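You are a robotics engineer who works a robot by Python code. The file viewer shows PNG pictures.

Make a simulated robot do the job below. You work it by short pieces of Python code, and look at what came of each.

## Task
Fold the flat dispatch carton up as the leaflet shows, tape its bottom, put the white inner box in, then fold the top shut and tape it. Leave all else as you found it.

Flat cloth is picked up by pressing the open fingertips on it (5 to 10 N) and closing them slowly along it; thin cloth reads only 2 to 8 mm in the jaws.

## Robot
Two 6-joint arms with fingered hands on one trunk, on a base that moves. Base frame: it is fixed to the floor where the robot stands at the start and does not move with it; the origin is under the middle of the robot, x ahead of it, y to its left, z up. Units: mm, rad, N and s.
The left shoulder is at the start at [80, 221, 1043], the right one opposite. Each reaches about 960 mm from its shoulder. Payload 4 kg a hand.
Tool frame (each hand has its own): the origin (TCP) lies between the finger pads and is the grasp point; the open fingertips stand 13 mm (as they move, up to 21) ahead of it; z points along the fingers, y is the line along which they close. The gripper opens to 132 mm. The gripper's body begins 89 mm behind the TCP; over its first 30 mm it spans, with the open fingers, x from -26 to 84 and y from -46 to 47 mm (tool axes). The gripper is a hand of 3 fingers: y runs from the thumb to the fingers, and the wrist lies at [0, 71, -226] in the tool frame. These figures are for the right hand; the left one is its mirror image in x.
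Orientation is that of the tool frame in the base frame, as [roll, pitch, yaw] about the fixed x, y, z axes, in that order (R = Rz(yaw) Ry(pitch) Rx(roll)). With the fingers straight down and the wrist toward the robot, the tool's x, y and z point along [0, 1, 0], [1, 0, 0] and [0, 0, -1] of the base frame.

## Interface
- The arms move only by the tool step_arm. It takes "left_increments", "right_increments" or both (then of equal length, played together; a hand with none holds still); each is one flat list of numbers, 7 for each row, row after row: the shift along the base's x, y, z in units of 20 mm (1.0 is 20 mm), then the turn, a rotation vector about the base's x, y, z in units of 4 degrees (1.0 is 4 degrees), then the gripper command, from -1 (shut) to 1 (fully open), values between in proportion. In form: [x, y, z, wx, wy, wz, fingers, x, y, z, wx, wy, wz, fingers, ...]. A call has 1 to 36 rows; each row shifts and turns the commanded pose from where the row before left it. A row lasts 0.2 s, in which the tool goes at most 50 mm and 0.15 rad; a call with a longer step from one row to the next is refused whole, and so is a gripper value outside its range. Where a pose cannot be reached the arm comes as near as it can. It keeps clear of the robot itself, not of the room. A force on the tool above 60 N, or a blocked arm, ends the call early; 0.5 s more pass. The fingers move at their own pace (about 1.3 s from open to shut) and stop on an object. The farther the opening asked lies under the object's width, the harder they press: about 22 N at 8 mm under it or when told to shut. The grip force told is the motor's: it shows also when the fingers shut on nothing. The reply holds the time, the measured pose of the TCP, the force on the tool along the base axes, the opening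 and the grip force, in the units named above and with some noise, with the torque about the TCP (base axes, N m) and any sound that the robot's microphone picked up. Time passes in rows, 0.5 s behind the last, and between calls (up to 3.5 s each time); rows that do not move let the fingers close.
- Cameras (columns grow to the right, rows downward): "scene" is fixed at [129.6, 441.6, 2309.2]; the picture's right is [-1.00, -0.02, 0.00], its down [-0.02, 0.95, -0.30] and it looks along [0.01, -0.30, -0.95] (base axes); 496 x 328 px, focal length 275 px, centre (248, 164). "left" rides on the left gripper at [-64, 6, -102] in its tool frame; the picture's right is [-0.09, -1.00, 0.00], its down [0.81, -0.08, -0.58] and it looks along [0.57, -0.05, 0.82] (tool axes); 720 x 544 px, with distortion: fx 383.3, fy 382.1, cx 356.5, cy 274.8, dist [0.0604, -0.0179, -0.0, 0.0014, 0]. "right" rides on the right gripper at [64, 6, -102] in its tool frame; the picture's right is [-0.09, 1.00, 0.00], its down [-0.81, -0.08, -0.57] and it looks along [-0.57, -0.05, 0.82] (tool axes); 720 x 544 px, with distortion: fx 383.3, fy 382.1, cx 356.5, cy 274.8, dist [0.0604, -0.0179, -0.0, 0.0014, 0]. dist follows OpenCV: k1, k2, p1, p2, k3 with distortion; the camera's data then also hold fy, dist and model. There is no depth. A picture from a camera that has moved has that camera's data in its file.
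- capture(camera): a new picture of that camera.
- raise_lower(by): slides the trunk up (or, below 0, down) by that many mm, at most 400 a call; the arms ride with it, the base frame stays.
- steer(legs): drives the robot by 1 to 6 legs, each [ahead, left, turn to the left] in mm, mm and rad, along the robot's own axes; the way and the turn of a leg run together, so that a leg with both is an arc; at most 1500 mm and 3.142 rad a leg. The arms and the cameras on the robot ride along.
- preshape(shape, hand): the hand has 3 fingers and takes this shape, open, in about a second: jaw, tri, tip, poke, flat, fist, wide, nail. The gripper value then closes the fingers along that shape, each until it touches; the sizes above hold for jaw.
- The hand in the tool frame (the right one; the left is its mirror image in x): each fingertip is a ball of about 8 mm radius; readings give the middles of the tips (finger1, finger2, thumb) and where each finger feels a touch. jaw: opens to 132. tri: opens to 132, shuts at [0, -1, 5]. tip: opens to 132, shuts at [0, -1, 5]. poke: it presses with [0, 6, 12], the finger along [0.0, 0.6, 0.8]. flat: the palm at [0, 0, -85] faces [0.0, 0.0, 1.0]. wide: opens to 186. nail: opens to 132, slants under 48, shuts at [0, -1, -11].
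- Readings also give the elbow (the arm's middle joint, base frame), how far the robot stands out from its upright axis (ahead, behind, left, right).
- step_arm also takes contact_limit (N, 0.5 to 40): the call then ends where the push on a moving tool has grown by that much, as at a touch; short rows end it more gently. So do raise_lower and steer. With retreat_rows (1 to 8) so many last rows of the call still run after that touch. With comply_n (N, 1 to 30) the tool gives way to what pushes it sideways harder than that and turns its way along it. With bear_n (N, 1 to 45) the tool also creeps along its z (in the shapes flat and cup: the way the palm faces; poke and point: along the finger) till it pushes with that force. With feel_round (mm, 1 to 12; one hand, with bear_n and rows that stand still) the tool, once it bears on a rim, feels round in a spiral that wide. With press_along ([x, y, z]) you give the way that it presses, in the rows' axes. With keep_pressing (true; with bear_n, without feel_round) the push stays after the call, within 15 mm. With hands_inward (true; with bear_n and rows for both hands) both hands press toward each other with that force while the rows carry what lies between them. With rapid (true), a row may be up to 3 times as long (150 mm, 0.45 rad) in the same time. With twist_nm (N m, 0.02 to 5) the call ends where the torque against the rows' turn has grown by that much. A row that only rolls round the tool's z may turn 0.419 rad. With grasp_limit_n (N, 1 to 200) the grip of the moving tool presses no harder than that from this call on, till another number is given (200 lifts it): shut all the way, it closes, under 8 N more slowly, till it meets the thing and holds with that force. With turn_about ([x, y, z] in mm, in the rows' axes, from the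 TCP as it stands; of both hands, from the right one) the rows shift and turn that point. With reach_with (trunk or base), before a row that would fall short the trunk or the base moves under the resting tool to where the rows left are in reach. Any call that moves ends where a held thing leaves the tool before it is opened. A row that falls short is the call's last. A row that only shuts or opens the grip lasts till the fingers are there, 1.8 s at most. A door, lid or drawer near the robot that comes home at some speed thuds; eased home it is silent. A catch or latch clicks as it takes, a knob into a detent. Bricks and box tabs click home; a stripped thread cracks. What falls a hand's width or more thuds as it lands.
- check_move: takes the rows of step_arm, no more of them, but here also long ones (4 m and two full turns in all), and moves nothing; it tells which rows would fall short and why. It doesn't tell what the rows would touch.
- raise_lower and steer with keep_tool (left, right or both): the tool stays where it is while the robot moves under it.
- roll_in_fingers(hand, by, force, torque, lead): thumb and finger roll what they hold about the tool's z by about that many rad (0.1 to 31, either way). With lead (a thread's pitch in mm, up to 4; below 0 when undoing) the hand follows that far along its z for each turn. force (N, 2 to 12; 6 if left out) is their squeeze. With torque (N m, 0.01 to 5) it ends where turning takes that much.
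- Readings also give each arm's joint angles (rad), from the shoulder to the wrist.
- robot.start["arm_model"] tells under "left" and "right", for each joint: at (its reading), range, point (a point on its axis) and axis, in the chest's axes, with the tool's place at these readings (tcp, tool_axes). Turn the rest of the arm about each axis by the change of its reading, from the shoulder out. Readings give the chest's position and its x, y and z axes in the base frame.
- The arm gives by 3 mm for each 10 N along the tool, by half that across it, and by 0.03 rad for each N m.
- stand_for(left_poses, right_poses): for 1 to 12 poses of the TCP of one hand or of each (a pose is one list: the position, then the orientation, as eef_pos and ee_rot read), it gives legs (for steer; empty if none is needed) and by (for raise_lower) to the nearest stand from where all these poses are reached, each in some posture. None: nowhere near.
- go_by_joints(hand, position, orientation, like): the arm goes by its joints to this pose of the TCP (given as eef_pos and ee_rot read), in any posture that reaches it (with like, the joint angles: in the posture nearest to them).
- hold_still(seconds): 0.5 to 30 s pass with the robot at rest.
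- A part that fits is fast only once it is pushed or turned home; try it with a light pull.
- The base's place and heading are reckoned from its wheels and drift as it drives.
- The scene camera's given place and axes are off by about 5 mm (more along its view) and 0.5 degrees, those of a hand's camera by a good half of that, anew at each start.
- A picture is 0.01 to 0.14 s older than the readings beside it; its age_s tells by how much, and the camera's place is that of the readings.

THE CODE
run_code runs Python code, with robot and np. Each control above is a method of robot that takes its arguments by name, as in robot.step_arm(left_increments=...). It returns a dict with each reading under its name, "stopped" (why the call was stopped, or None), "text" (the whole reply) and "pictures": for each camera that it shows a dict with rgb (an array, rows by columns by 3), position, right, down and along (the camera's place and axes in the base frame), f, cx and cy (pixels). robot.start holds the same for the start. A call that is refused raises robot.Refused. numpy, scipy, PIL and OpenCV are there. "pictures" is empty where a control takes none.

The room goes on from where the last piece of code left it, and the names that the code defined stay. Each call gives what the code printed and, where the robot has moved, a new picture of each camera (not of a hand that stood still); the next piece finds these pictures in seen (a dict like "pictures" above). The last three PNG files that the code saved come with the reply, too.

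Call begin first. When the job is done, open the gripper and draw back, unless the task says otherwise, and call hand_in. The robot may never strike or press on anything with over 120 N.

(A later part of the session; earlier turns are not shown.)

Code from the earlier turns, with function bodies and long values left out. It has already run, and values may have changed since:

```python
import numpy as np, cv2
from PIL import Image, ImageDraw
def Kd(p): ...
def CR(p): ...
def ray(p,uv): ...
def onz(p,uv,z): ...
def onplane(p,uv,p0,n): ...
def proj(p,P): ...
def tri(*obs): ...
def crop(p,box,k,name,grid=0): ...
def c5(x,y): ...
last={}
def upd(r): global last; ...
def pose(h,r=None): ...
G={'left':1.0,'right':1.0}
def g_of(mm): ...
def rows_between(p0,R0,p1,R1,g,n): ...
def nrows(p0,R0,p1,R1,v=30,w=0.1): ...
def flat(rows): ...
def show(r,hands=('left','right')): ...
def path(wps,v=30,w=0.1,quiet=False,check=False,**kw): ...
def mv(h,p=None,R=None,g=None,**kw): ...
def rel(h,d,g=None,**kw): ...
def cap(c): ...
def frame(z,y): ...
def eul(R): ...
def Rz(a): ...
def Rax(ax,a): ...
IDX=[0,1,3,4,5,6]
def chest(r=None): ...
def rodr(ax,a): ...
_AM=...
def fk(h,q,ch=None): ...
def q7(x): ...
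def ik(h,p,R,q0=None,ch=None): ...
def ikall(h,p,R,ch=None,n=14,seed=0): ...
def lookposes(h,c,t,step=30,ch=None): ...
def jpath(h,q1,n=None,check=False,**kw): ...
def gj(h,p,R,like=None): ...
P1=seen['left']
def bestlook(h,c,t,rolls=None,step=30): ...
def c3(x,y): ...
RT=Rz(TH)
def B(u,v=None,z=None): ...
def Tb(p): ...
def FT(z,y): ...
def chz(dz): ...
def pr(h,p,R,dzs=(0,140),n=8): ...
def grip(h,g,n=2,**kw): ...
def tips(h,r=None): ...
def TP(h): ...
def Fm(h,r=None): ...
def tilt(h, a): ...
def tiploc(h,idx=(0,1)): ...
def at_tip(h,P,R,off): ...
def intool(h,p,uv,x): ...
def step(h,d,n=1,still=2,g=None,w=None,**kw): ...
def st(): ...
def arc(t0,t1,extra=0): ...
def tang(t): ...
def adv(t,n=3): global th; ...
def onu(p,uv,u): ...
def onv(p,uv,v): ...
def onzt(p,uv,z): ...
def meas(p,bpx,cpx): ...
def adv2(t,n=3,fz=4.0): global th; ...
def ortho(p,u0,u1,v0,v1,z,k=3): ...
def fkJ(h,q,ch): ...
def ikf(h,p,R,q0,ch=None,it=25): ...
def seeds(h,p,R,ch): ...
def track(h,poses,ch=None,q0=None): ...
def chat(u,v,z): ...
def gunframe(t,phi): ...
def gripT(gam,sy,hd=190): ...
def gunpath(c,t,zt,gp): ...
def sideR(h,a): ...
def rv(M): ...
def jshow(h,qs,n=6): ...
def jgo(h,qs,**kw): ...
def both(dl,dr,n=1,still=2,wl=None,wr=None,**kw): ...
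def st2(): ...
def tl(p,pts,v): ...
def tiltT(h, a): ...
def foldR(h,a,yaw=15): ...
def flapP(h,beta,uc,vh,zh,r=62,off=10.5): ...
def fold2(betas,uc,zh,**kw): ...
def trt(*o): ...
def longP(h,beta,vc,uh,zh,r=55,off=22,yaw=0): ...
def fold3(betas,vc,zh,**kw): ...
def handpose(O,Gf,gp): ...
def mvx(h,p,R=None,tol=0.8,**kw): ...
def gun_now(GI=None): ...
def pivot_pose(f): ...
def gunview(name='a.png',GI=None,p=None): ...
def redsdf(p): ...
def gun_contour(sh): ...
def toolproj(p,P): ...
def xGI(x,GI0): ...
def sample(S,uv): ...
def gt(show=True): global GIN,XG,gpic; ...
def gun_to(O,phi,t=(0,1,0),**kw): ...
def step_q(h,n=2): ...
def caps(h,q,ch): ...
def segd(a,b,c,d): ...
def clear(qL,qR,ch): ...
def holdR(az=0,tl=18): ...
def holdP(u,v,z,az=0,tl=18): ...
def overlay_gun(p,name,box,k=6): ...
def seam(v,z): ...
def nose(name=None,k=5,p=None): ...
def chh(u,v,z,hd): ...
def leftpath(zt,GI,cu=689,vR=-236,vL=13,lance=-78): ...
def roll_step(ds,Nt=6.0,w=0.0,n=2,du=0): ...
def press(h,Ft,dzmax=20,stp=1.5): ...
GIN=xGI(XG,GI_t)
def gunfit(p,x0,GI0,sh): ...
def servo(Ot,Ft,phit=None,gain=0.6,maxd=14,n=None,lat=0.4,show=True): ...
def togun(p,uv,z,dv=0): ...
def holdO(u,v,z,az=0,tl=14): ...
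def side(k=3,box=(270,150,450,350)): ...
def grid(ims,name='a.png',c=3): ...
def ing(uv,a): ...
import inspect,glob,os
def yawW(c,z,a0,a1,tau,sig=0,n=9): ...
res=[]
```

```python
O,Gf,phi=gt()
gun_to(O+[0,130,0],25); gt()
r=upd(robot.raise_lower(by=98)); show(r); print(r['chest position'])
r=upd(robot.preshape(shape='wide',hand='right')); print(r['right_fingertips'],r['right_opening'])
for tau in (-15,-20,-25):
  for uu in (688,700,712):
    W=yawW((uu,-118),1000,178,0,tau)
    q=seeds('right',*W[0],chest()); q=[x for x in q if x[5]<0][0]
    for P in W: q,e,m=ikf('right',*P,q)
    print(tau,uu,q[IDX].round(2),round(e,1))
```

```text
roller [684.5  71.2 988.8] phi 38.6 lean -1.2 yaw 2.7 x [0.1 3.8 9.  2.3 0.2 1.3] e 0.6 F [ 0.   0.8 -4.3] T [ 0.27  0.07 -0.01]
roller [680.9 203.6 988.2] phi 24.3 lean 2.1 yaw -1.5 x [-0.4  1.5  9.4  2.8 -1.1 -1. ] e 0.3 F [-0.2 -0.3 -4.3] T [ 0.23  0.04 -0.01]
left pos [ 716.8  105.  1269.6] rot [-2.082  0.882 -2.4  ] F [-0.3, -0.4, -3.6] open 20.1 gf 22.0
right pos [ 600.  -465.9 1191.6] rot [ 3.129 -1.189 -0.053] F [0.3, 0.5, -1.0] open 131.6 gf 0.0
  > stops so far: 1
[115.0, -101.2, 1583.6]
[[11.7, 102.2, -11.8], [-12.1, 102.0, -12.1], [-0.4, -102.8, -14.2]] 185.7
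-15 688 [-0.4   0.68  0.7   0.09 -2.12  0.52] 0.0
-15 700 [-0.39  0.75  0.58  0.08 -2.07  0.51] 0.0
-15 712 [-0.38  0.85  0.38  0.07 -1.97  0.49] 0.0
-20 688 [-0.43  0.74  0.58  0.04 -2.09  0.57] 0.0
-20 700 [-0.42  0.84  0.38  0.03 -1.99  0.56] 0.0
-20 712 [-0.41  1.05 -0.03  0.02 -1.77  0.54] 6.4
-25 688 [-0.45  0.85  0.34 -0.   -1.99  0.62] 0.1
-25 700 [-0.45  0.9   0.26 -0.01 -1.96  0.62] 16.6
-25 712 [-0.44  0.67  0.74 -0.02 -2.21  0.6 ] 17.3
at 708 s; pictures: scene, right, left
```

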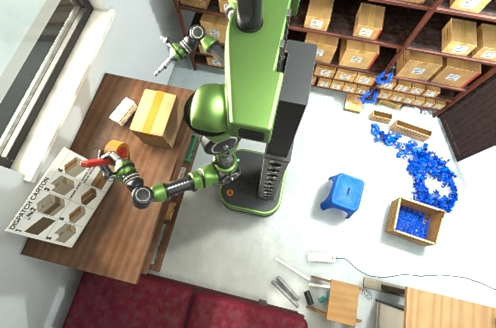

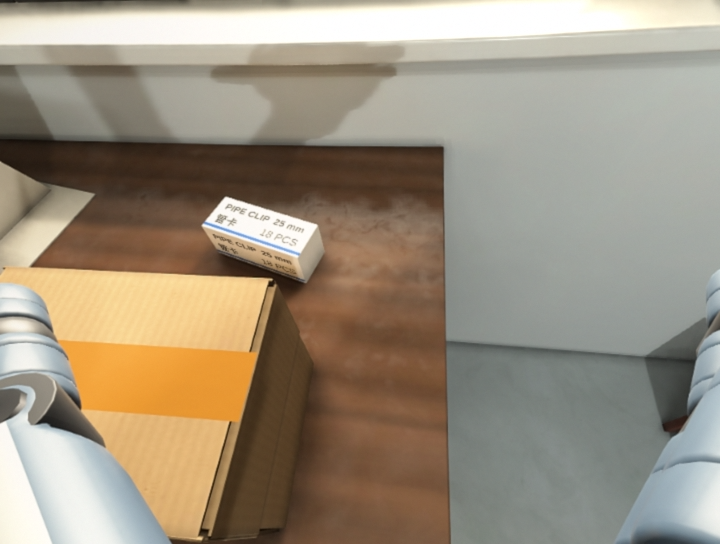

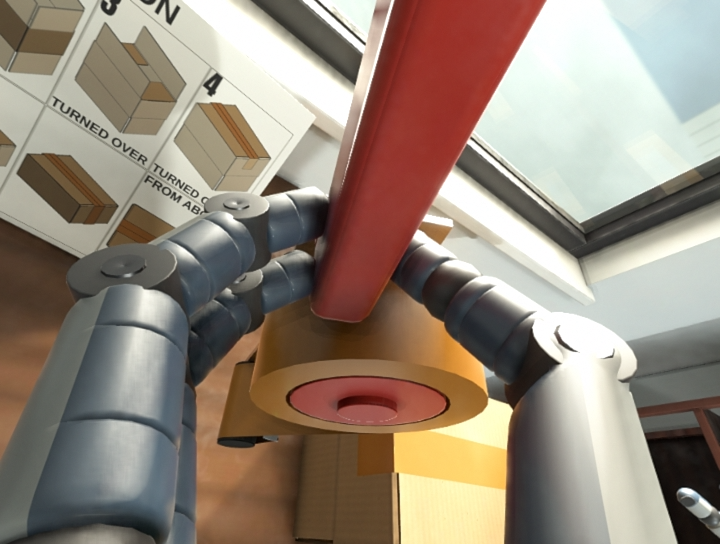

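```python
for tau in (-10,-20):
 for sig in (0,-4,4,-8):
  for uu in (690,705,720):
    W=yawW((uu,-118),1000,178,0,tau,sig)
    q=np.array([-.3,.1,0,1.57,0,-.9,-2.7]);
    q,e,m=ikf('right',*W[0],q); q0=q.copy()
    for P in W: q,e,m=ikf('right',*P,q)
    print(tau,sig,uu,q0[IDX].round(2),q[IDX].round(2),round(e,1))
```

```text
-10 0 690 [-0.33  0.13  1.57 -0.13 -0.99 -2.68] [-0.37  0.65  0.78  0.13 -2.13  0.47] 0.3
-10 0 705 [-0.31  0.17  1.52 -0.12 -0.98 -2.69] [-0.36  0.72  0.64  0.12 -2.07  0.45] 0.3
-10 0 720 [-0.3   0.21  1.46 -0.11 -0.97 -2.7 ] [-0.35  0.83  0.44  0.11 -1.98  0.43] 0.3
-10 -4 690 [-0.31  0.17  1.53 -0.08 -1.05 -2.71] [-0.38  0.58  0.91  0.11 -2.13  0.47] 0.3
-10 -4 705 [-0.3   0.21  1.48 -0.08 -1.04 -2.72] [-0.37  0.64  0.8   0.1  -2.09  0.46] 0.3
-10 -4 720 [-0.29  0.25  1.42 -0.07 -1.03 -2.73] [-0.36  0.71  0.68  0.09 -2.03  0.44] 0.2
-10 4 690 [-0.34  0.09  1.6  -0.18 -0.92 -2.63] [-0.36  0.74  0.6   0.16 -2.11  0.46] 0.0
-10 4 705 [-0.33  0.13  1.55 -0.17 -0.91 -2.65] [-0.35  0.87  0.35  0.14 -1.99  0.43] 0.3
-10 4 720 [-0.32  0.17  1.5  -0.16 -0.9  -2.66] [-0.34  0.81  0.49  0.13 -2.07  0.43] 12.2
-10 -8 690 [-0.3   0.21  1.48 -0.04 -1.11 -2.74] [-0.39  0.52  1.02  0.08 -2.12  0.47] 0.2
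-10 -8 705 [-0.29  0.25  1.43 -0.04 -1.1  -2.75] [-0.38  0.58  0.93  0.08 -2.08  0.46] 0.2
-10 -8 720 [-0.28  0.29  1.37 -0.03 -1.08 -2.76] [-0.37  0.63  0.83  0.07 -2.04  0.44] 0.2
-20 0 690 [-0.24  0.1   1.58  0.09 -0.91 -2.75] [-0.43  0.75  0.55  0.04 -2.07  0.57] 0.0
-20 0 705 [-0.23  0.14  1.53  0.1  -0.9  -2.77] [-0.42  0.94  0.18  0.03 -1.89  0.55] 0.9
-20 0 720 [-0.22  0.18  1.48  0.11 -0.89 -2.78] [-0.41  0.78  0.54  0.02 -2.09  0.55] 14.9
-20 -4 690 [-0.23  0.14  1.54  0.13 -0.98 -2.79] [-0.44  0.66  0.73  0.01 -2.1   0.56] 0.0
-20 -4 705 [-0.22  0.18  1.49  0.14 -0.97 -2.8 ] [-0.43  0.74  0.59 -0.   -2.04  0.55] 0.0
-20 -4 720 [-0.21  0.22  1.43  0.15 -0.96 -2.81] [-0.42  0.88  0.33 -0.01 -1.91  0.54] 0.1
-20 4 690 [-0.26  0.06  1.61  0.04 -0.84 -2.71] [-0.41  0.91  0.24  0.07 -1.97  0.56] 4.7
-20 4 705 [-0.25  0.1   1.56  0.05 -0.83 -2.73] [-0.4   1.17 -0.3   0.05 -1.7   0.53] 15.9
-20 4 720 [-0.24  0.14  1.51  0.06 -0.82 -2.74] [-0.39  0.79  0.52  0.05 -2.14  0.55] 34.4
-20 -8 690 [-0.22  0.18  1.49  0.17 -1.05 -2.82] [-0.45  0.6   0.86 -0.03 -2.11  0.56] 0.3
-20 -8 705 [-0.21  0.22  1.44  0.17 -1.03 -2.83] [-0.44  0.66  0.76 -0.03 -2.06  0.55] 0.3
-20 -8 720 [-0.2   0.26  1.38  0.18 -1.02 -2.84] [-0.43  0.73  0.62 -0.04 -2.    0.54] 0.3
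at 708 s; pictures: none, as the robot has not moved
```

```python
r=upd(robot.preshape(shape='jaw',hand='right')); G['right']=1.0
def downR(a): return FT((0,0,-1),(np.cos(np.radians(a)),np.sin(np.radians(a)),0))
W=[(B(688,-118,1040),downR(a)) for a in np.linspace(180,80,6)]
m,Q=track('right',W,q0=[-.3,.1,0,1.57,0,-.9,-2.7]); print(m); print(Q[:,IDX].round(2))
q1,e,m=ikf('right',B(688,-118,1130),downR(178),Q[0]); print(q1,e,m)
qm,e,m=ikf('right',B(700,-330,1160),downR(178),Q[0]); print(qm,e,m)
jshow('right',[qm,q1])
```

```text
-0.047422191394667745
[[-0.4   0.17  1.64 -0.28 -1.17 -2.7 ]
 [-0.45  0.21  1.59 -0.5  -1.31 -2.32]
 [-0.48  0.26  1.51 -0.64 -1.49 -2.  ]
 [-0.49  0.33  1.42 -0.7  -1.69 -1.71]
 [-0.48  0.4   1.31 -0.7  -1.88 -1.42]
 [-0.46  0.47  1.21 -0.62 -2.05 -1.12]]
[-0.409  0.235  0.     1.825 -0.288 -1.421 -2.739] 0.17118291149850912 0.2624895611106042
[ 0.085  0.207  0.     1.958  0.027 -1.469 -3.175] 0.10059344537610584 -0.17329329975540553
   [ 717. -310. 1240.] wr [ 516. -421. 1296.] el [ 208. -294. 1207.]
   [ 719. -254. 1251.] wr [ 548. -404. 1315.] el [ 237. -304. 1208.]
   [ 700. -222. 1214.] wr [ 578. -383. 1337.] el [ 266. -309. 1211.]
   [ 687. -252. 1165.] wr [ 605. -357. 1360.] el [ 296. -309. 1217.]
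   [ 700. -330. 1160.] wr [ 629. -327. 1386.] el [ 326. -305. 1225.]
   [ 704. -288. 1153.] wr [ 636. -286. 1380.] el [ 328. -293. 1226.]
   [ 705. -246. 1147.] wr [ 638. -244. 1374.] el [ 329. -282. 1226.]
   [ 702. -203. 1141.] wr [ 636. -201. 1368.] el [ 329. -270. 1227.]
   [ 697. -160. 1135.] wr [ 629. -158. 1362.] el [ 328. -258. 1228.]
   [ 688. -118. 1130.] wr [ 617. -116. 1356.] el [ 325. -245. 1228.]
at 709 s; pictures: scene, right
```

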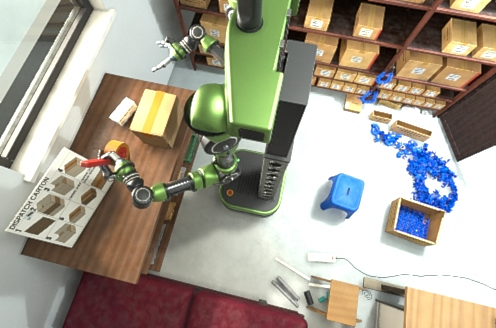

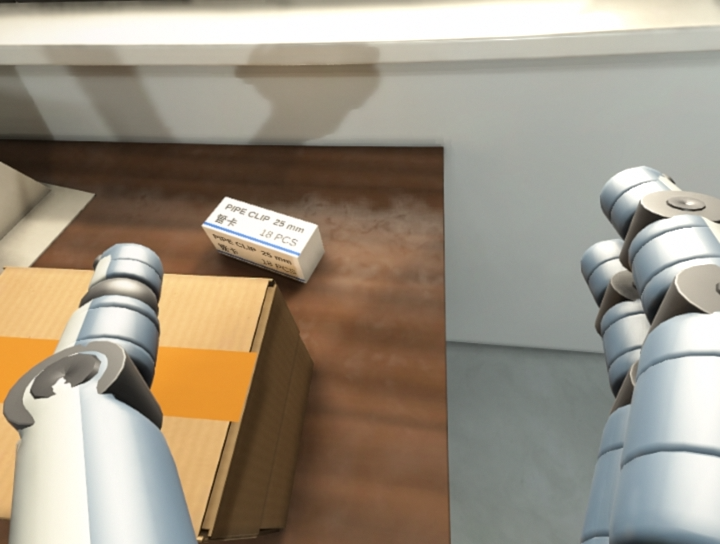

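```python
qm[6]=-2.5
q1,e,m=ikf('right',B(688,-118,1100),downR(186),q1); print(q1,m)
jgo('right',[qm,q1])
p=cap('right'); 
o=ortho(p,540,860,-300,60,1027,3); print(type(o)); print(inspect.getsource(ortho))
```

```text
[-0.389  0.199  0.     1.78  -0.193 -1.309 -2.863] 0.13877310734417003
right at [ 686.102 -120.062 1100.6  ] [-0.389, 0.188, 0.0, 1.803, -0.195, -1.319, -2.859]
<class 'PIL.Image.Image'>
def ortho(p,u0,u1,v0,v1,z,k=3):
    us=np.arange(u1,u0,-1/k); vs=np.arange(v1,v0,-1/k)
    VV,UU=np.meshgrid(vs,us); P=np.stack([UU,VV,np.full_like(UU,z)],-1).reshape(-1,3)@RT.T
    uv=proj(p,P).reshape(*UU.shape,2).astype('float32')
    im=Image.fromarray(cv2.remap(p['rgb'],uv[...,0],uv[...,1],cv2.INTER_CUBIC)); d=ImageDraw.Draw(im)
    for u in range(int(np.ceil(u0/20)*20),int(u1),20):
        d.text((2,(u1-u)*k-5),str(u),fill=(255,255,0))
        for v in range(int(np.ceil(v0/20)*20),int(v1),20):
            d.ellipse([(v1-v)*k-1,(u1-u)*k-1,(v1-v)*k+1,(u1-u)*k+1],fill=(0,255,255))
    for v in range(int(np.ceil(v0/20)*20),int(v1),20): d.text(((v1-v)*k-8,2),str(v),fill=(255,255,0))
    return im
at 722 s; pictures: scene, right
```

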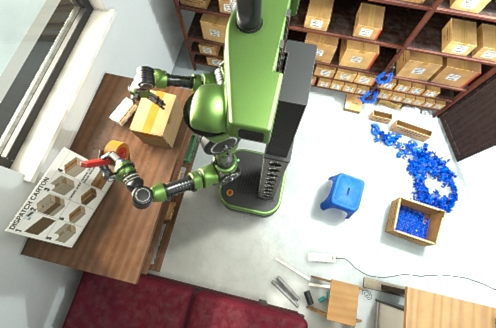

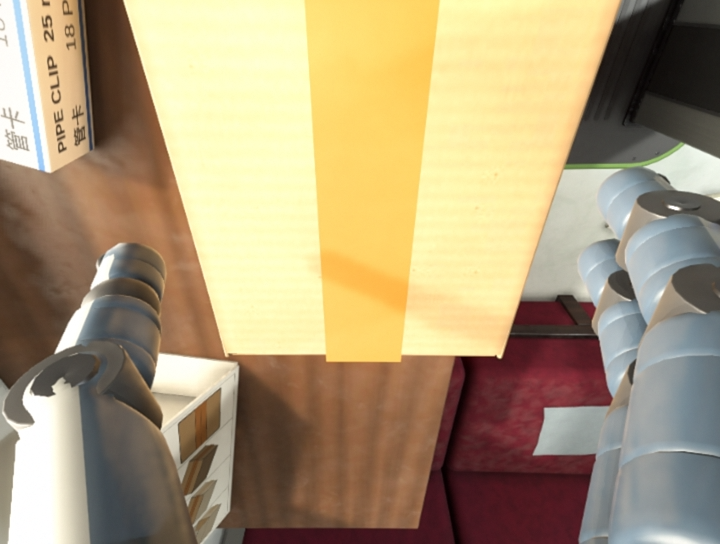

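```python
for uv in ((124,0),(226,354),(503,356),(620,0)): print(onzt(p,uv,1027).round(1))
c=np.array([688,-118.])
mvx('right',B(c[0],c[1],1050),downR(186)); print(tips('right').round(1)); 
step_q('right',4); FR0=Fm('right').copy(); print(FR0)
for k in range(14):
    step('right',(0,0,-1.5),still=3); F=Fm('right')-FR0
    if F[2]>3: break
print(tips('right').round(1),F,last['right_touch'],Tb(last['right_ft_torque']))
```

```text
[ 770.8 -180.4 1027. ]
[ 769.7    4.4 1027. ]
[ 590.2    5.  1027. ]
[ 591.8 -181.3 1027. ]
[[ 615.8 -138.  1046.3]
 [ 613.1 -113.7 1046.2]
 [ 762.6 -110.4 1046.7]]
[0.043 0.04  0.25 ]
[[ 614.6 -140.4 1036.5]
 [ 611.1 -116.3 1036.3]
 [ 761.4 -112.7 1037.3]] [ 0.051 -0.837  3.46 ] [[12.3, 73.9, 12.6], [-12.0, 75.0, 12.1], [-0.7, -74.8, 11.8]] [-0.007  0.131  0.02 ]
at 731 s; pictures: scene, right
```

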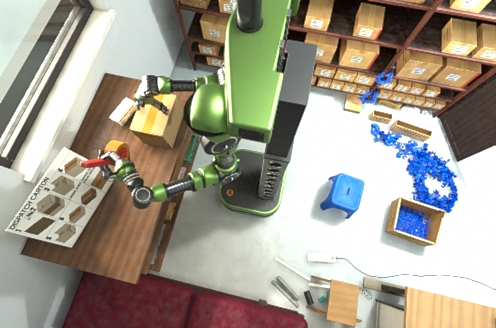

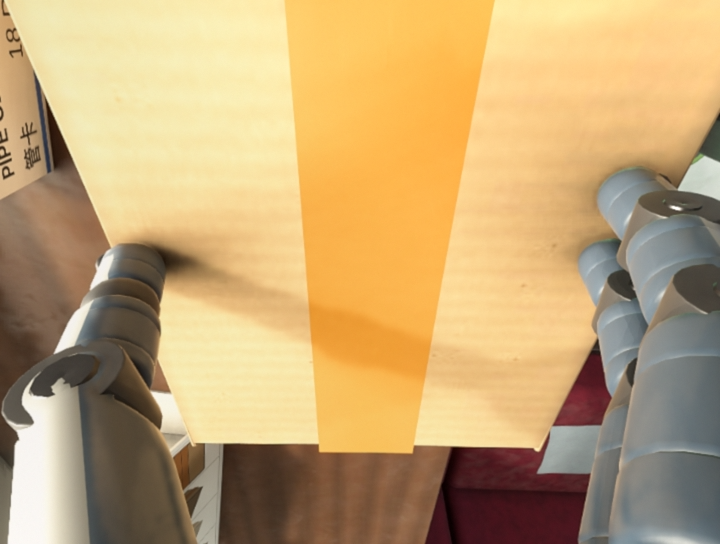

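```python
step('right',(0,0,-0.6),still=2)
step('right',(5,0,0),n=6,still=3,w=(0,0,-15)); print(TP('right'),Fm('right')-FR0,Tb(last['right_ft_torque']),last['right_touch'])
```

```text
[ 694.048 -120.459 1040.7  ] [-0.726 -1.029  4.03 ] [-0.003  0.163  0.17 ] [[11.7, 73.9, 12.1], [-12.4, 74.4, 11.8], [-0.1, -74.8, 12.4]]
at 734 s; pictures: scene, right
```

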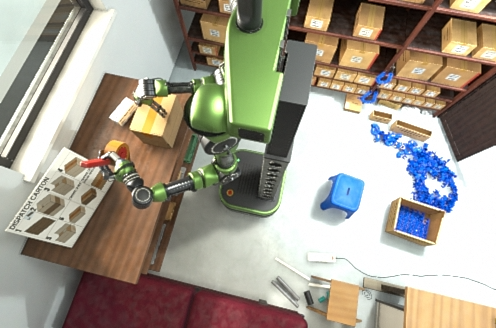

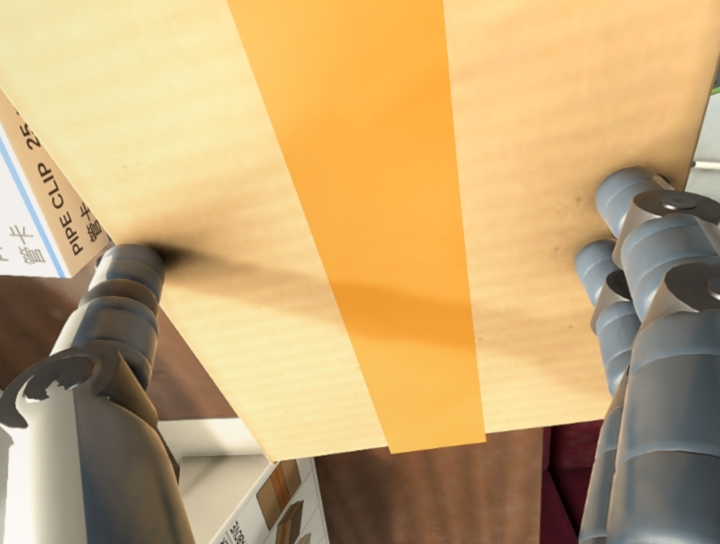

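```python
p=cap('right')
for uv in ((274,462),(600,420),(0,85),(228,0),(388,450)): print(onzt(p,uv,1028).round(1))
step('right',(0,0,10),n=2)
mvx('right',B(681,-120,1046),downR(180)); step_q('right',3); FR0=Fm('right').copy(); TR0=Tb(last['right_ft_torque'])
def FTq(n=3):
    T=[]
    for _ in range(n): step_q('right',1); T.append(np.r_[Tb(last['right_wrist_force']),Tb(last['right_ft_torque'])])
    return np.mean(T,0)
W0=FTq()
def balance(N,it=8):
    for k in range(it):
        W=FTq(2)-W0; y=RT.T@pose('right')[1][:,1]; ax=np.cross(y,[0,0,1.])  # upward load on the +y side gives torque along y x z
        tq=W[3:]@ax
        if abs(W[2]-N)<0.6 and abs(tq)<0.04: break
        dz=float(np.clip((W[2]-N)*0.25,-1.5,1.5)); ang=float(np.clip(tq*2.5,-0.6,0.6)) if W[2]>1 else 0
        step('right',(0,0,dz),w=ax*ang,still=2)
    print('bal',W.round(2),round(tq,3),tips('right').round(1).tolist())
balance(6,16)
```

```text
[ 770.4    4.  1028. ]
[ 605.7    4.4 1028. ]
[ 773.1 -186.4 1028. ]
[ 707.9 -189.7 1028. ]
[ 708.6    7.8 1028. ]
bal [ 0.39 -0.06  6.05  0.04  0.03  0.04] 0.033 [[609.3, -132.7, 1036.3], [607.5, -108.6, 1034.4], [757.1, -120.4, 1036.2]]
at 752 s; pictures: scene, right
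```

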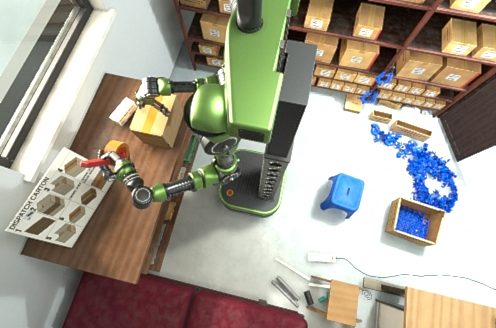

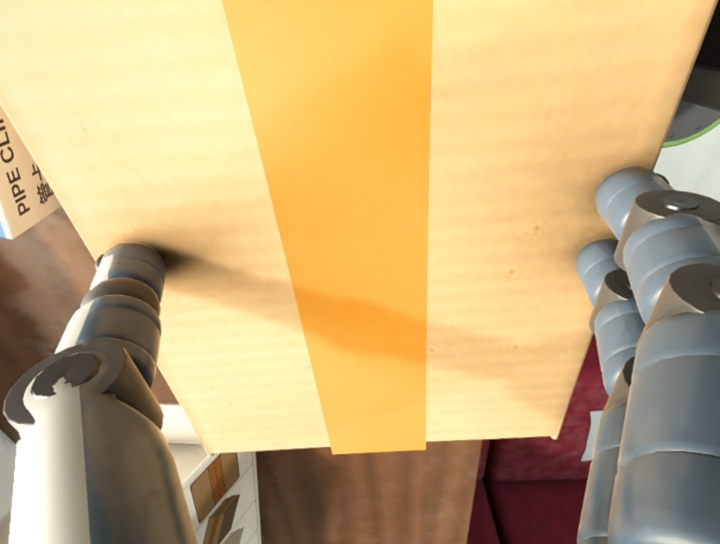

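```python
step('right',(0,0,0),n=5,still=3,w=(0,0,-10)); print(TP('right'),(FTq(2)-W0).round(2),last['right_touch'])
p=cap('right'); Image.fromarray(p['rgb']).save('a.png')
```

```text
[ 681.844 -119.718 1041.   ] [0.19 0.41 6.45 0.03 0.05 0.23] [[12.0, 73.5, 11.6], [-11.1, 74.4, 12.1], [-0.1, -74.8, 10.7]]
at 754 s; pictures: scene, right, a.png
```

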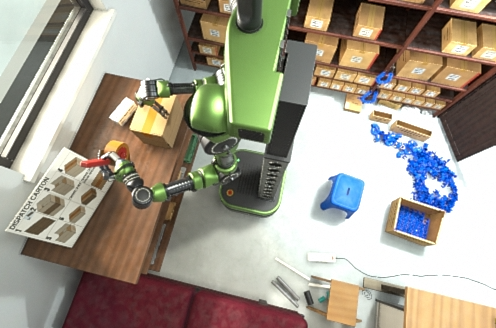

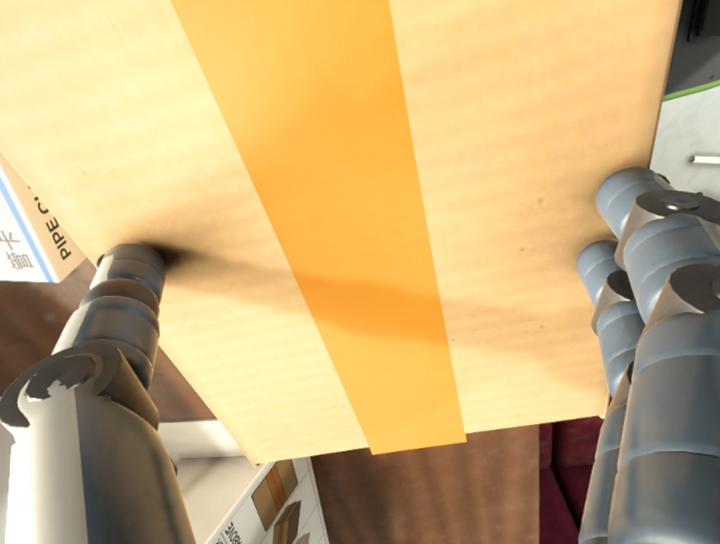

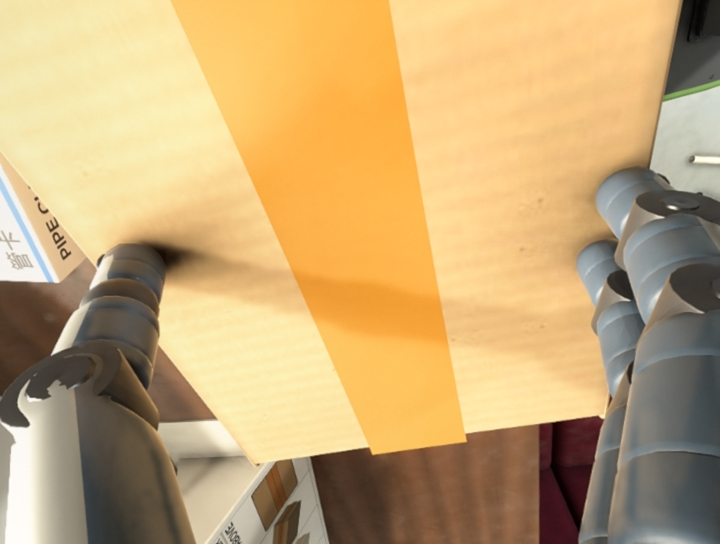

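```python
step('right',(0,0,45),n=4)
def yawR(a,tau,sig=0): return RT@Rz(a)@Rax((1,0,0),tau)@Rax((0,1,0),sig)@frame((0,0,-1),(1,0,0))
ch=chest(); print(Tb(ch[0]))
for tau in (-10,-20):
  print('tau',tau)
  q=np.array([-.3,.1,0,1.57,0,-.9,-2.7])
  for a in (180,150,120,90,75,60,45,30,15,0):
    out=[]
    for uu in (681,700,715,730,745):
        qq,e,m=ikf('right',B(uu,-118,1003),yawR(a,tau),q); out.append('%d:(%.2f %.2f%s)'%(uu,qq[3],qq[5],'' if e<1 else ' X'))
        if uu==681: qn=qq
    q=qn; print(a,' '.join(out))
# left arm at the wall push
for cu in (685,720):
    for cz in (1486,):
        W=[handpose(np.array([cu,20,z]),gunframe((0,1,0),ph),GIN) for z,ph in ((1040,0),(1040,30),(1040,60),(1035,90),(1020,100),(975,100),(979,70),(979,38))]
        m,Q=track('left',W,chat(134,-76,cz),last['left_joint angles']); print(cu,cz,round(m,2)); print(Q[:,IDX].round(2))
```

```text
[ 134.348  -75.729 1582.8  ]
tau -10
180 681:(1.61 -1.00) 700:(1.55 -0.99) 715:(1.50 -0.98) 730:(1.44 -0.96) 745:(1.39 -0.95)
150 681:(1.59 -1.19) 700:(1.53 -1.17) 715:(1.48 -1.16) 730:(1.43 -1.14) 745:(1.37 -1.12)
120 681:(1.49 -1.51) 700:(1.43 -1.49) 715:(1.37 -1.47) 730:(1.32 -1.45) 745:(1.26 -1.42)
90 681:(1.33 -1.83) 700:(1.26 -1.81) 715:(1.19 -1.78) 730:(1.13 -1.75) 745:(1.05 -1.72)
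75 681:(1.24 -1.97) 700:(1.16 -1.94) 715:(1.09 -1.91) 730:(1.01 -1.88) 745:(0.92 -1.84)
60 681:(1.14 -2.08) 700:(1.05 -2.04) 715:(0.97 -2.01) 730:(0.88 -1.97) 745:(0.77 -1.93)
45 681:(1.05 -2.16) 700:(0.95 -2.11) 715:(0.85 -2.07) 730:(0.74 -2.02) 745:(0.60 -1.96)
30 681:(0.97 -2.20) 700:(0.85 -2.15) 715:(0.74 -2.10) 730:(0.59 -2.03) 745:(0.32 -1.90)
15 681:(0.90 -2.20) 700:(0.77 -2.15) 715:(0.64 -2.08) 730:(0.43 -1.99) 745:(0.54 -2.05 X)
0 681:(0.87 -2.18) 700:(0.72 -2.12) 715:(0.57 -2.05) 730:(0.21 -1.87) 745:(0.25 -1.90 X)
tau -20
180 681:(1.61 -0.93) 700:(1.55 -0.92) 715:(1.50 -0.91) 730:(1.45 -0.90) 745:(1.39 -0.89)
150 681:(1.66 -1.04) 700:(1.60 -1.02) 715:(1.55 -1.01) 730:(1.51 -0.99) 745:(1.45 -0.98)
120 681:(1.59 -1.38) 700:(1.53 -1.36) 715:(1.49 -1.34) 730:(1.44 -1.32) 745:(1.38 -1.30)
90 681:(1.43 -1.75) 700:(1.37 -1.73) 715:(1.31 -1.70) 730:(1.25 -1.68) 745:(1.19 -1.66)
75 681:(1.32 -1.91) 700:(1.25 -1.88) 715:(1.19 -1.86) 730:(1.13 -1.83) 745:(1.05 -1.80)
60 681:(1.20 -2.04) 700:(1.12 -2.01) 715:(1.05 -1.98) 730:(0.97 -1.95) 745:(0.88 -1.91)
45 681:(1.07 -2.14) 700:(0.97 -2.10) 715:(0.89 -2.06) 730:(0.79 -2.02) 745:(0.66 -1.96)
30 681:(0.93 -2.18) 700:(0.82 -2.13) 715:(0.70 -2.08) 730:(0.55 -2.01) 745:(0.25 -1.86 X)
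15 681:(0.80 -2.18) 700:(0.65 -2.11) 715:(0.46 -2.03) 730:(0.23 -1.91 X) 745:(0.13 -1.87 X)
0 681:(0.69 -2.14) 700:(0.46 -2.04) 715:(0.35 -1.99 X) 730:(0.29 -1.97 X) 745:(0.01 -1.83 X)
685 1486 0.06
[[-0.3  -0.18  2.4   0.57 -0.91  1.47]
 [ 0.16 -0.28  2.3   1.45 -0.87  1.16]
 [ 0.42 -0.28  1.98  2.11 -1.    0.99]
 [ 0.46 -0.2   1.52  2.62 -1.16  0.92]
 [ 0.42 -0.14  1.27  2.79 -1.27  0.88]
 [ 0.42 -0.06  1.03  2.81 -1.42  0.83]
 [ 0.46 -0.23  1.64  2.35 -1.17  0.82]
 [ 0.25 -0.32  2.08  1.8  -0.93  0.87]]
720 1486 0.02
[[-0.26 -0.08  2.31  0.61 -0.93  1.45]
 [ 0.14 -0.18  2.22  1.43 -0.86  1.18]
 [ 0.38 -0.19  1.91  2.12 -0.96  0.98]
 [ 0.41 -0.12  1.44  2.65 -1.13  0.87]
 [ 0.37 -0.06  1.19  2.83 -1.25  0.84]
 [ 0.37  0.04  0.92  2.84 -1.42  0.79]
 [ 0.41 -0.15  1.56  2.37 -1.13  0.79]
 [ 0.22 -0.22  2.    1.79 -0.9   0.88]]
at 755 s; pictures: scene, right
```

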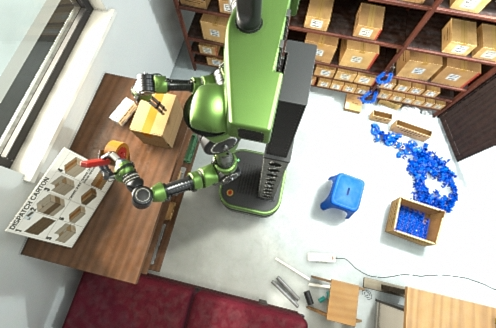

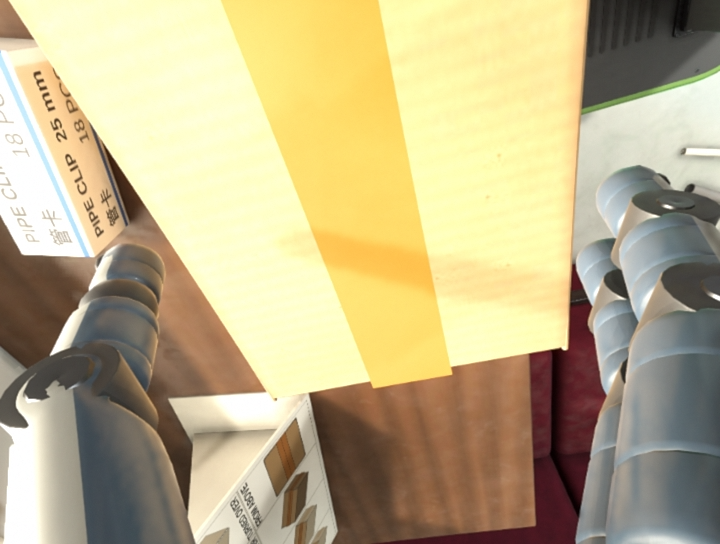

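```python
r=upd(robot.preshape(shape='wide',hand='right')); G['right']=1.0
mvx('right',B(681.5,-117,1040),downR(180.5)); step_q('right',3); W0=FTq()
print(tips('right').round(1))
for k in range(10):
    step('right',(0,0,-4),still=2); W=FTq(1)-W0
    print(TP('right').round(1),W.round(2),last['right_touch'])
    if W[2]>1.5: break
```

```text
[[ 578.1 -130.8 1051.7]
 [ 577.4 -105.8 1051.4]
 [ 783.6 -116.3 1054.3]]
Traceback (most recent call last):
  File "code141", line 6, in <module>
    print(TP('right').round(1),W.round(2),last['right_touch'])
                                          ~~~~^^^^^^^^^^^^^^^
KeyError: 'right_touch'
at 761 s; pictures: scene, right
```

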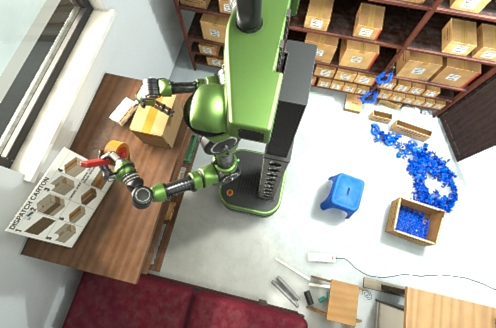

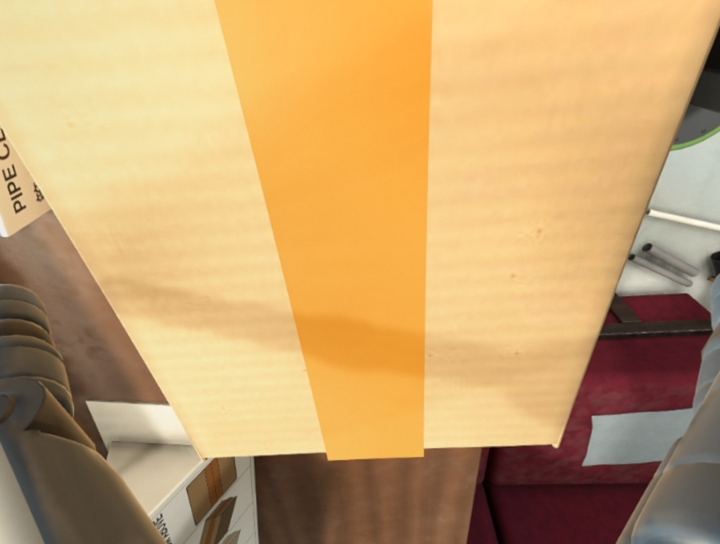

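```python
for k in range(10):
    step('right',(0,0,-4),still=2); W=FTq(1)-W0
    print(TP('right').round(1),W.round(2),last.get('right_touch'))
    if W[2]>1.5: break
print(tips('right').round(1))
```

```text
[ 680.9 -117.7 1032.5] [ 0.6  -0.45 -0.17 -0.01 -0.02 -0.01] None
[ 680.4 -117.6 1028.9] [-0.44 -0.36 -0.47 -0.02 -0.03 -0.01] None
[ 681.1 -119.2 1024.7] [ 0.68  0.17 -0.17  0.    0.01 -0.02] None
[ 681.3 -118.3 1020. ] [-0.11  0.52 -0.47 -0.02 -0.02 -0.  ] None
[ 680.7 -117.6 1016.9] [-0.54  0.13  0.63  0.02  0.03  0.01] None
[ 681.7 -118.3 1013. ] [ 0.49 -0.38  1.13 -0.   -0.07  0.01] [None, None, [-0.3, -93.9, -14.8]]
[ 680.6 -120.  1009.5] [ 0.74 -0.12  1.93  0.01 -0.18  0.01] [None, None, [-0.4, -93.4, -17.3]]
[[ 578.3 -133.5 1020.4]
 [ 577.6 -108.5 1020.1]
 [ 783.5 -118.6 1026.9]]
at 768 s; pictures: scene, right
```

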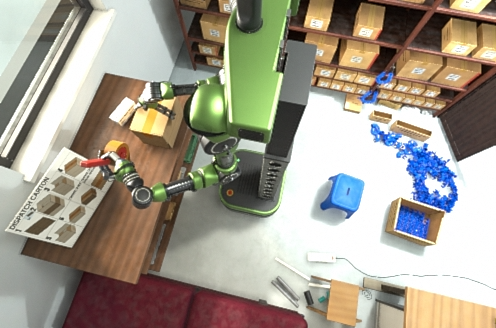

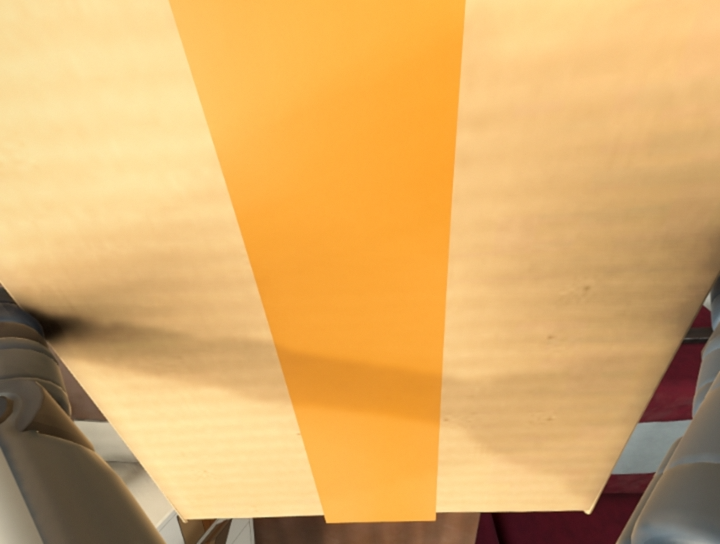

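```python
step('right',(3.5,2,0),still=2); print(TP('right').round(1),(FTq(2)-W0).round(2),last.get('right_touch'))
for k in range(3):
    step('right',(0,0,-2.5),still=2); W=FTq(2)-W0
    print(TP('right').round(1),W.round(2),last.get('right_touch'))
    if W[2]>1.5: break
print(tips('right').round(1),last['right_opening'])
r=step('right',(0,0,0),still=5,g=0.7,grasp_limit_n=6); print(r['right_opening'],r['right_finger_force'],(FTq(2)-W0).round(2),last.get('right_touch'),last['right_fingertips'])
```

```text
[ 683.7 -117.2 1007.4] [-0.02  0.34  0.33 -0.02  0.01  0.01] None
[ 684.1 -116.4 1006.5] [-0.46  0.25  1.83 -0.    0.08 -0.01] [[11.9, 88.5, -20.5], [-11.6, 87.8, -21.9], [0.3, -88.7, -19.8]]
[[ 580.8 -128.5 1019. ]
 [ 582.  -104.9 1017.2]
 [ 788.  -115.7 1022. ]] 185.6
185.2 5.4 [-0.39 -0.1   2.68  0.   -0.05 -0.01] [[12.4, 87.3, -20.6], [-11.8, 88.5, -21.1], [0.3, -89.2, -20.3]] [[12.5, 102.2, -11.7], [-12.1, 100.9, -12.1], [0.2, -103.1, -14.4]]
at 776 s; pictures: scene, right
```

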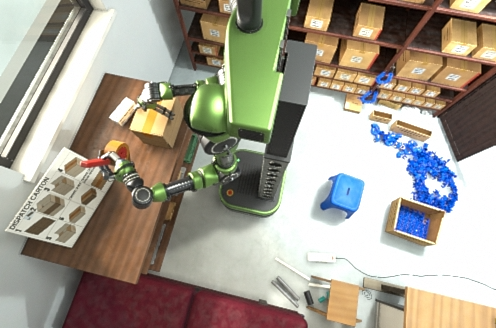

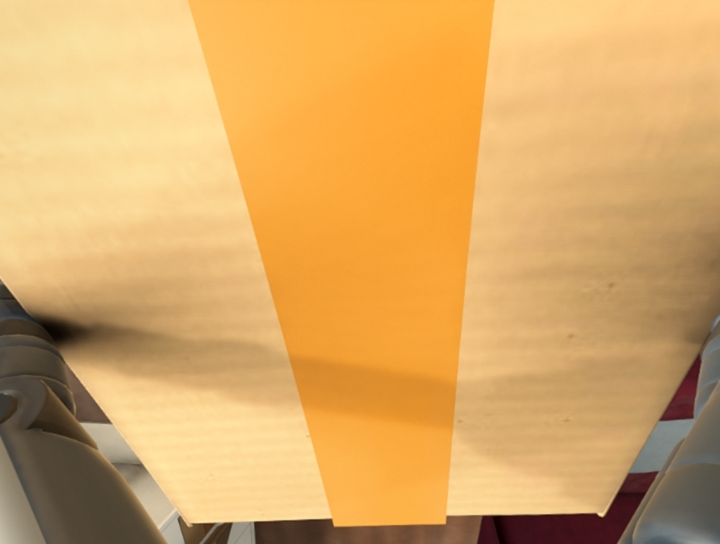

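```python
for k in range(8):
    r=step('right',(0,0,1.5),still=3); W=FTq(3)-W0
    print(TP('right').round(1),W.round(2),r['right_opening'],r['right_finger_force'],last.get('right_touch'),tips('right')[:,2].round(1))
    if W[2]<-0.5: break
```

```text
[ 684.5 -115.9 1008.8] [ 0.54 -0.81  0.27  0.02 -0.02  0.03] 185.5 4.8 [[11.4, 88.0, -21.0], [-11.1, 86.7, -19.6], [0.1, -90.1, -19.2]] [1019.5 1018.6 1024. ]
[ 685.4 -116.3 1010.3] [ 0.76  0.43  0.77 -0.   -0.08  0.01] 183.3 4.7 [[12.6, 87.0, -18.2], [-12.5, 86.8, -18.2], [-0.1, -89.4, -16.1]] [1020.  1018.4 1023.8]
[ 683.2 -115.7 1011.8] [-0.88 -0.52  0.87 -0.01 -0.04  0.  ] 181.0 5.2 [[12.6, 86.8, -16.0], [-12.4, 86.9, -16.2], [-0.4, -90.3, -14.8]] [1020.1 1021.3 1025.2]
[ 683.5 -115.6 1013. ] [-0.27  0.32  0.    0.01 -0.05  0.01] 180.5 5.2 [[11.9, 86.4, -16.6], [-12.6, 86.9, -15.5], [0.2, -91.3, -13.8]] [1021.2 1021.6 1027.2]
[ 684.9 -116.3 1013.9] [-0.75 -0.02  0.67 -0.01 -0.08  0.01] 183.3 5.6 [[12.1, 85.9, -14.0], [-11.1, 85.8, -13.9], [-0.3, -90.8, -12.6]] [1021.7 1020.8 1028.3]
[ 685.9 -118.4 1016.9] [-0.45  0.38 -0.2  -0.02 -0.03  0.01] 178.7 5.6 [[12.1, 85.8, -13.5], [-12.0, 86.4, -13.1], [-0.1, -91.6, -11.0]] [1024.4 1024.  1029.2]
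[ 685.5 -116.1 1016.1] [-0.6   0.93  0.2  -0.02 -0.04 -0.  ] 176.8 4.7 [[11.7, 84.8, -12.2], [-11.7, 84.3, -11.3], [0.3, -91.2, -9.8]] [1023.1 1022.3 1028.4]
[ 685.4 -117.5 1018.2] [ 0.03 -0.16 -1.07 -0.01 -0.08  0.03] 176.8 4.8 [[12.5, 85.4, -11.6], [-11.5, 85.1, -11.3], [0.2, -91.7, -9.6]] [1024.6 1024.4 1030.6]
at 793 s; pictures: scene, right
```

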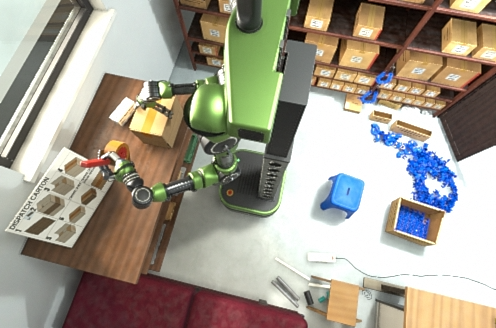

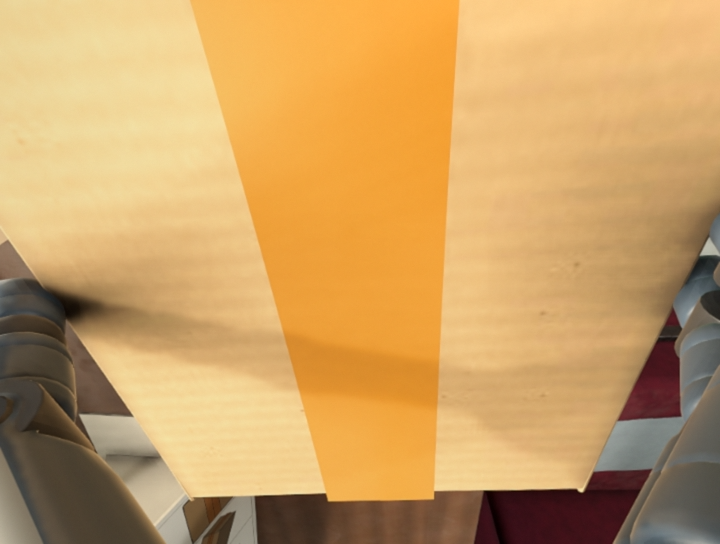

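```python
step('right',(0,0,-1.5),still=2,w=(0,0.8,0))
print(tips('right').round(1),(FTq(3)-W0).round(2),last.get('right_touch'))
step('right',(4,0,0),n=8,still=3,w=(0,0,-15)); print(TP('right'),(FTq(3)-W0).round(2),last.get('right_touch'),last['right_opening'])
```

```text
[[ 592.3 -129.2 1024.7]
 [ 590.8 -105.1 1024.4]
 [ 783.5 -116.5 1029.8]] [-0.8  -0.74  2.6  -0.02 -0.32 -0.02] [[12.7, 85.8, -10.6], [-11.3, 84.5, -11.0], [0.1, -92.4, -9.9]]
[ 688.111 -115.459 1016.9  ] [ 0.19  0.38  2.37 -0.05 -0.28  0.15] [[11.0, 85.4, -9.0], [-11.8, 84.5, -8.5], [-0.4, -92.2, -10.1]] 176.9
at 798 s; pictures: scene, right
```

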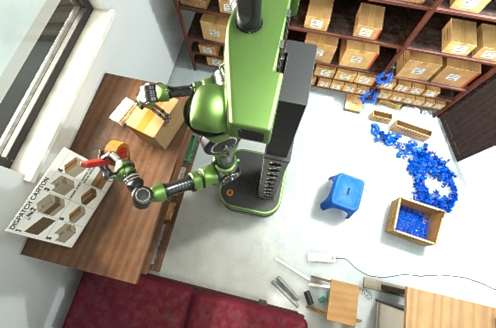

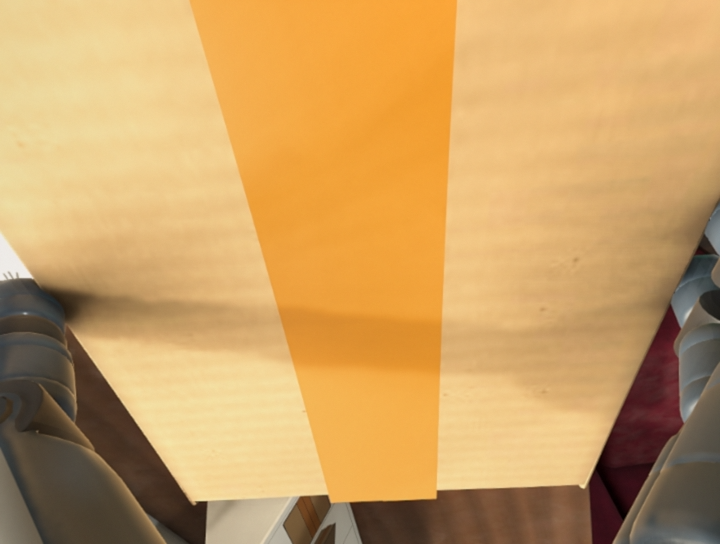

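```python
def hand_a(h='right'):
    y=RT.T@pose(h)[1][:,1]; return np.degrees(np.arctan2(y[1],y[0]))
step('right',(0,0,0.3),still=1,w=(0,-0.3,0))
for k in range(3):
    step('right',(7,0,0),n=10,still=2,w=(0,0,-25)); print(round(hand_a(),1),TP('right').round(1),(FTq(2)-W0).round(2),last.get('right_touch'),last['right_opening'],last['right_joint angles'])
    if last['right_opening']<170: break
```

```text
140.9 [ 694.1 -116.4 1017.5] [-0.09  0.17  4.13 -0.05 -0.03  0.29] [[11.4, 85.1, -9.6], [-11.9, 84.8, -9.3], [0.0, -92.3, -9.0]] 176.9 [-0.478, 0.269, 0.0, 1.443, -0.644, -1.429, -1.972]
116.0 [ 701.8 -115.3 1017.5] [ 0.44  0.33  3.38 -0.16 -0.07  0.22] [[11.1, 84.9, -10.2], [-12.2, 85.4, -10.2], [-0.1, -92.0, -9.9]] 176.9 [-0.482, 0.375, 0.0, 1.292, -0.702, -1.669, -1.606]
91.0 [ 709.7 -116.3 1017.6] [-0.11  0.27  3.28 -0.18  0.02  0.27] [[10.4, 85.1, -10.4], [-12.4, 84.6, -10.0], [0.2, -92.0, -9.5]] 176.9 [-0.461, 0.487, 0.0, 1.117, -0.654, -1.883, -1.234]
at 808 s; pictures: scene, right
```

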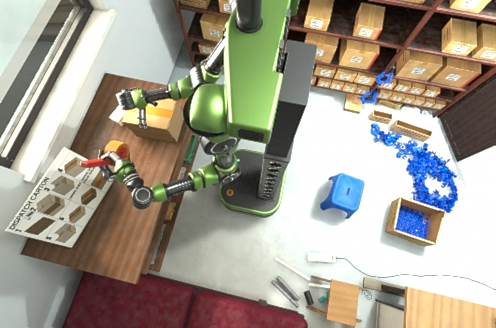

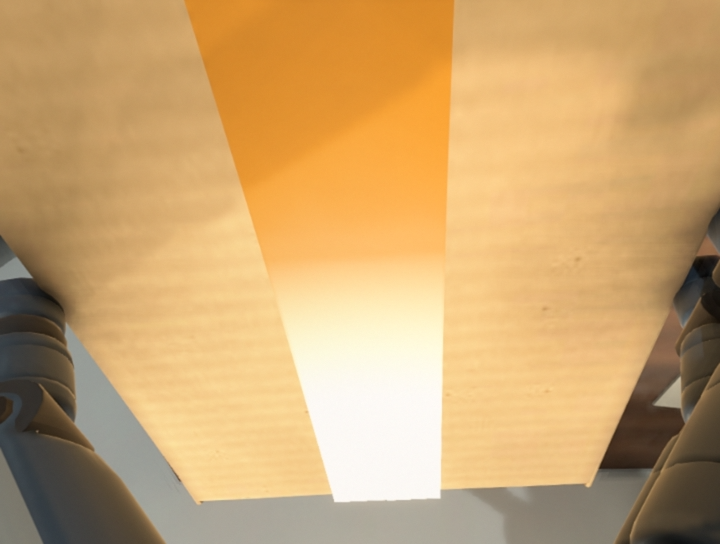

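```python
step('right',(0,0,0),still=4,g=1.0); Cc=TP('right').copy(); 
ytmp=RT.T@pose('right')[1][:,1]; Cc=Cc-ytmp*3.6; a1=hand_a(); print(Cc,a1)
step('right',(0,0,22),n=3); print(last['right_joint angles'],tips('right').round(1))
def tipsq(h,q,T=None):
    p,R,_=fk(h,q); T=np.array(last[h+'_fingertips']) if T is None else T; return np.array([Tb(p+R@t) for t in T])
def lowz(h,qs,n=10):
    q0=np.array(last[h+'_joint angles'])
    for q1 in qs:
        print([ (tipsq(h,q0+(q1-q0)*k)[:,2].min().round(0)) for k in np.linspace(0,1,n)]); q0=q1
fw=lambda a,t: RT@Rax((0,1,0),-t)@RT.T@downR(a)
qa,e,m=ikf('right',B(750,-118,1100),fw(a1,15),last['right_joint angles']); print(qa,e,m)
qb=qa.copy(); qb[4]=0.6; qb[6]=2.0; qb[0]=-0.2
qb,e,m=ikf('right',B(770,-118,1100),fw(a1-180,15),qb); print(qb,e,m)
qc,e,m=ikf('right',B(750,-118,1045),downR(a1-180),qb); print(qc,e,m)
lowz('right',[qa,qb,qc]); jshow('right',[qa,qb,qc],4)
```

```text
[ 708.18  -119.609 1016.287] 90.66566547335243
[-0.461, 0.485, 0.0, 1.185, -0.661, -1.936, -1.269] [[ 696.   -14.5 1052.2]
 [ 719.6  -13.  1053.1]
 [ 710.1 -219.5 1055. ]]
[-0.47   0.451  0.     1.388 -0.771 -1.881 -1.238] 0.23299424143580175 0.12606094925897837
[-0.201  0.375  0.     1.506  0.633 -1.491  1.751] 0.00326752854942751 0.5157160283547073
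[-0.187  0.469  0.     1.222  0.685 -1.545  1.789] 0.2382259661764246 0.46173272009941946
[np.float64(1053.0), np.float64(1059.0), np.float64(1064.0), np.float64(1070.0), np.float64(1076.0), np.float64(1082.0), np.float64(1088.0), np.float64(1095.0), np.float64(1101.0), np.float64(1108.0)]
[np.float64(1108.0), np.float64(1091.0), np.float64(1071.0), np.float64(1057.0), np.float64(1050.0), np.float64(1050.0), np.float64(1056.0), np.float64(1069.0), np.float64(1089.0), np.float64(1109.0)]
[np.float64(1109.0), np.float64(1103.0), np.float64(1097.0), np.float64(1090.0), np.float64(1085.0), np.float64(1079.0), np.float64(1073.0), np.float64(1068.0), np.float64(1063.0), np.float64(1057.0)]
   [ 723. -115. 1059.] wr [ 702.  -45. 1284.] el [ 396. -202. 1268.]
   [ 737. -116. 1079.] wr [ 697.  -46. 1301.] el [ 393. -203. 1266.]
   [ 750. -118. 1100.] wr [ 691.  -47. 1318.] el [ 389. -204. 1264.]
   [ 822.  -98. 1113.] wr [ 703.  -95. 1318.] el [ 389. -223. 1259.]
   [ 831. -131. 1115.] wr [ 710. -142. 1318.] el [ 387. -242. 1254.]
   [ 770. -118. 1100.] wr [ 712. -189. 1318.] el [ 383. -259. 1250.]
   [ 765. -118. 1080.] wr [ 727. -188. 1302.] el [ 393. -258. 1255.]
   [ 758. -118. 1061.] wr [ 739. -188. 1286.] el [ 403. -257. 1261.]
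   [ 750. -118. 1045.] wr [ 751. -189. 1271.] el [ 413. -256. 1267.]
at 812 s; pictures: scene, right
```

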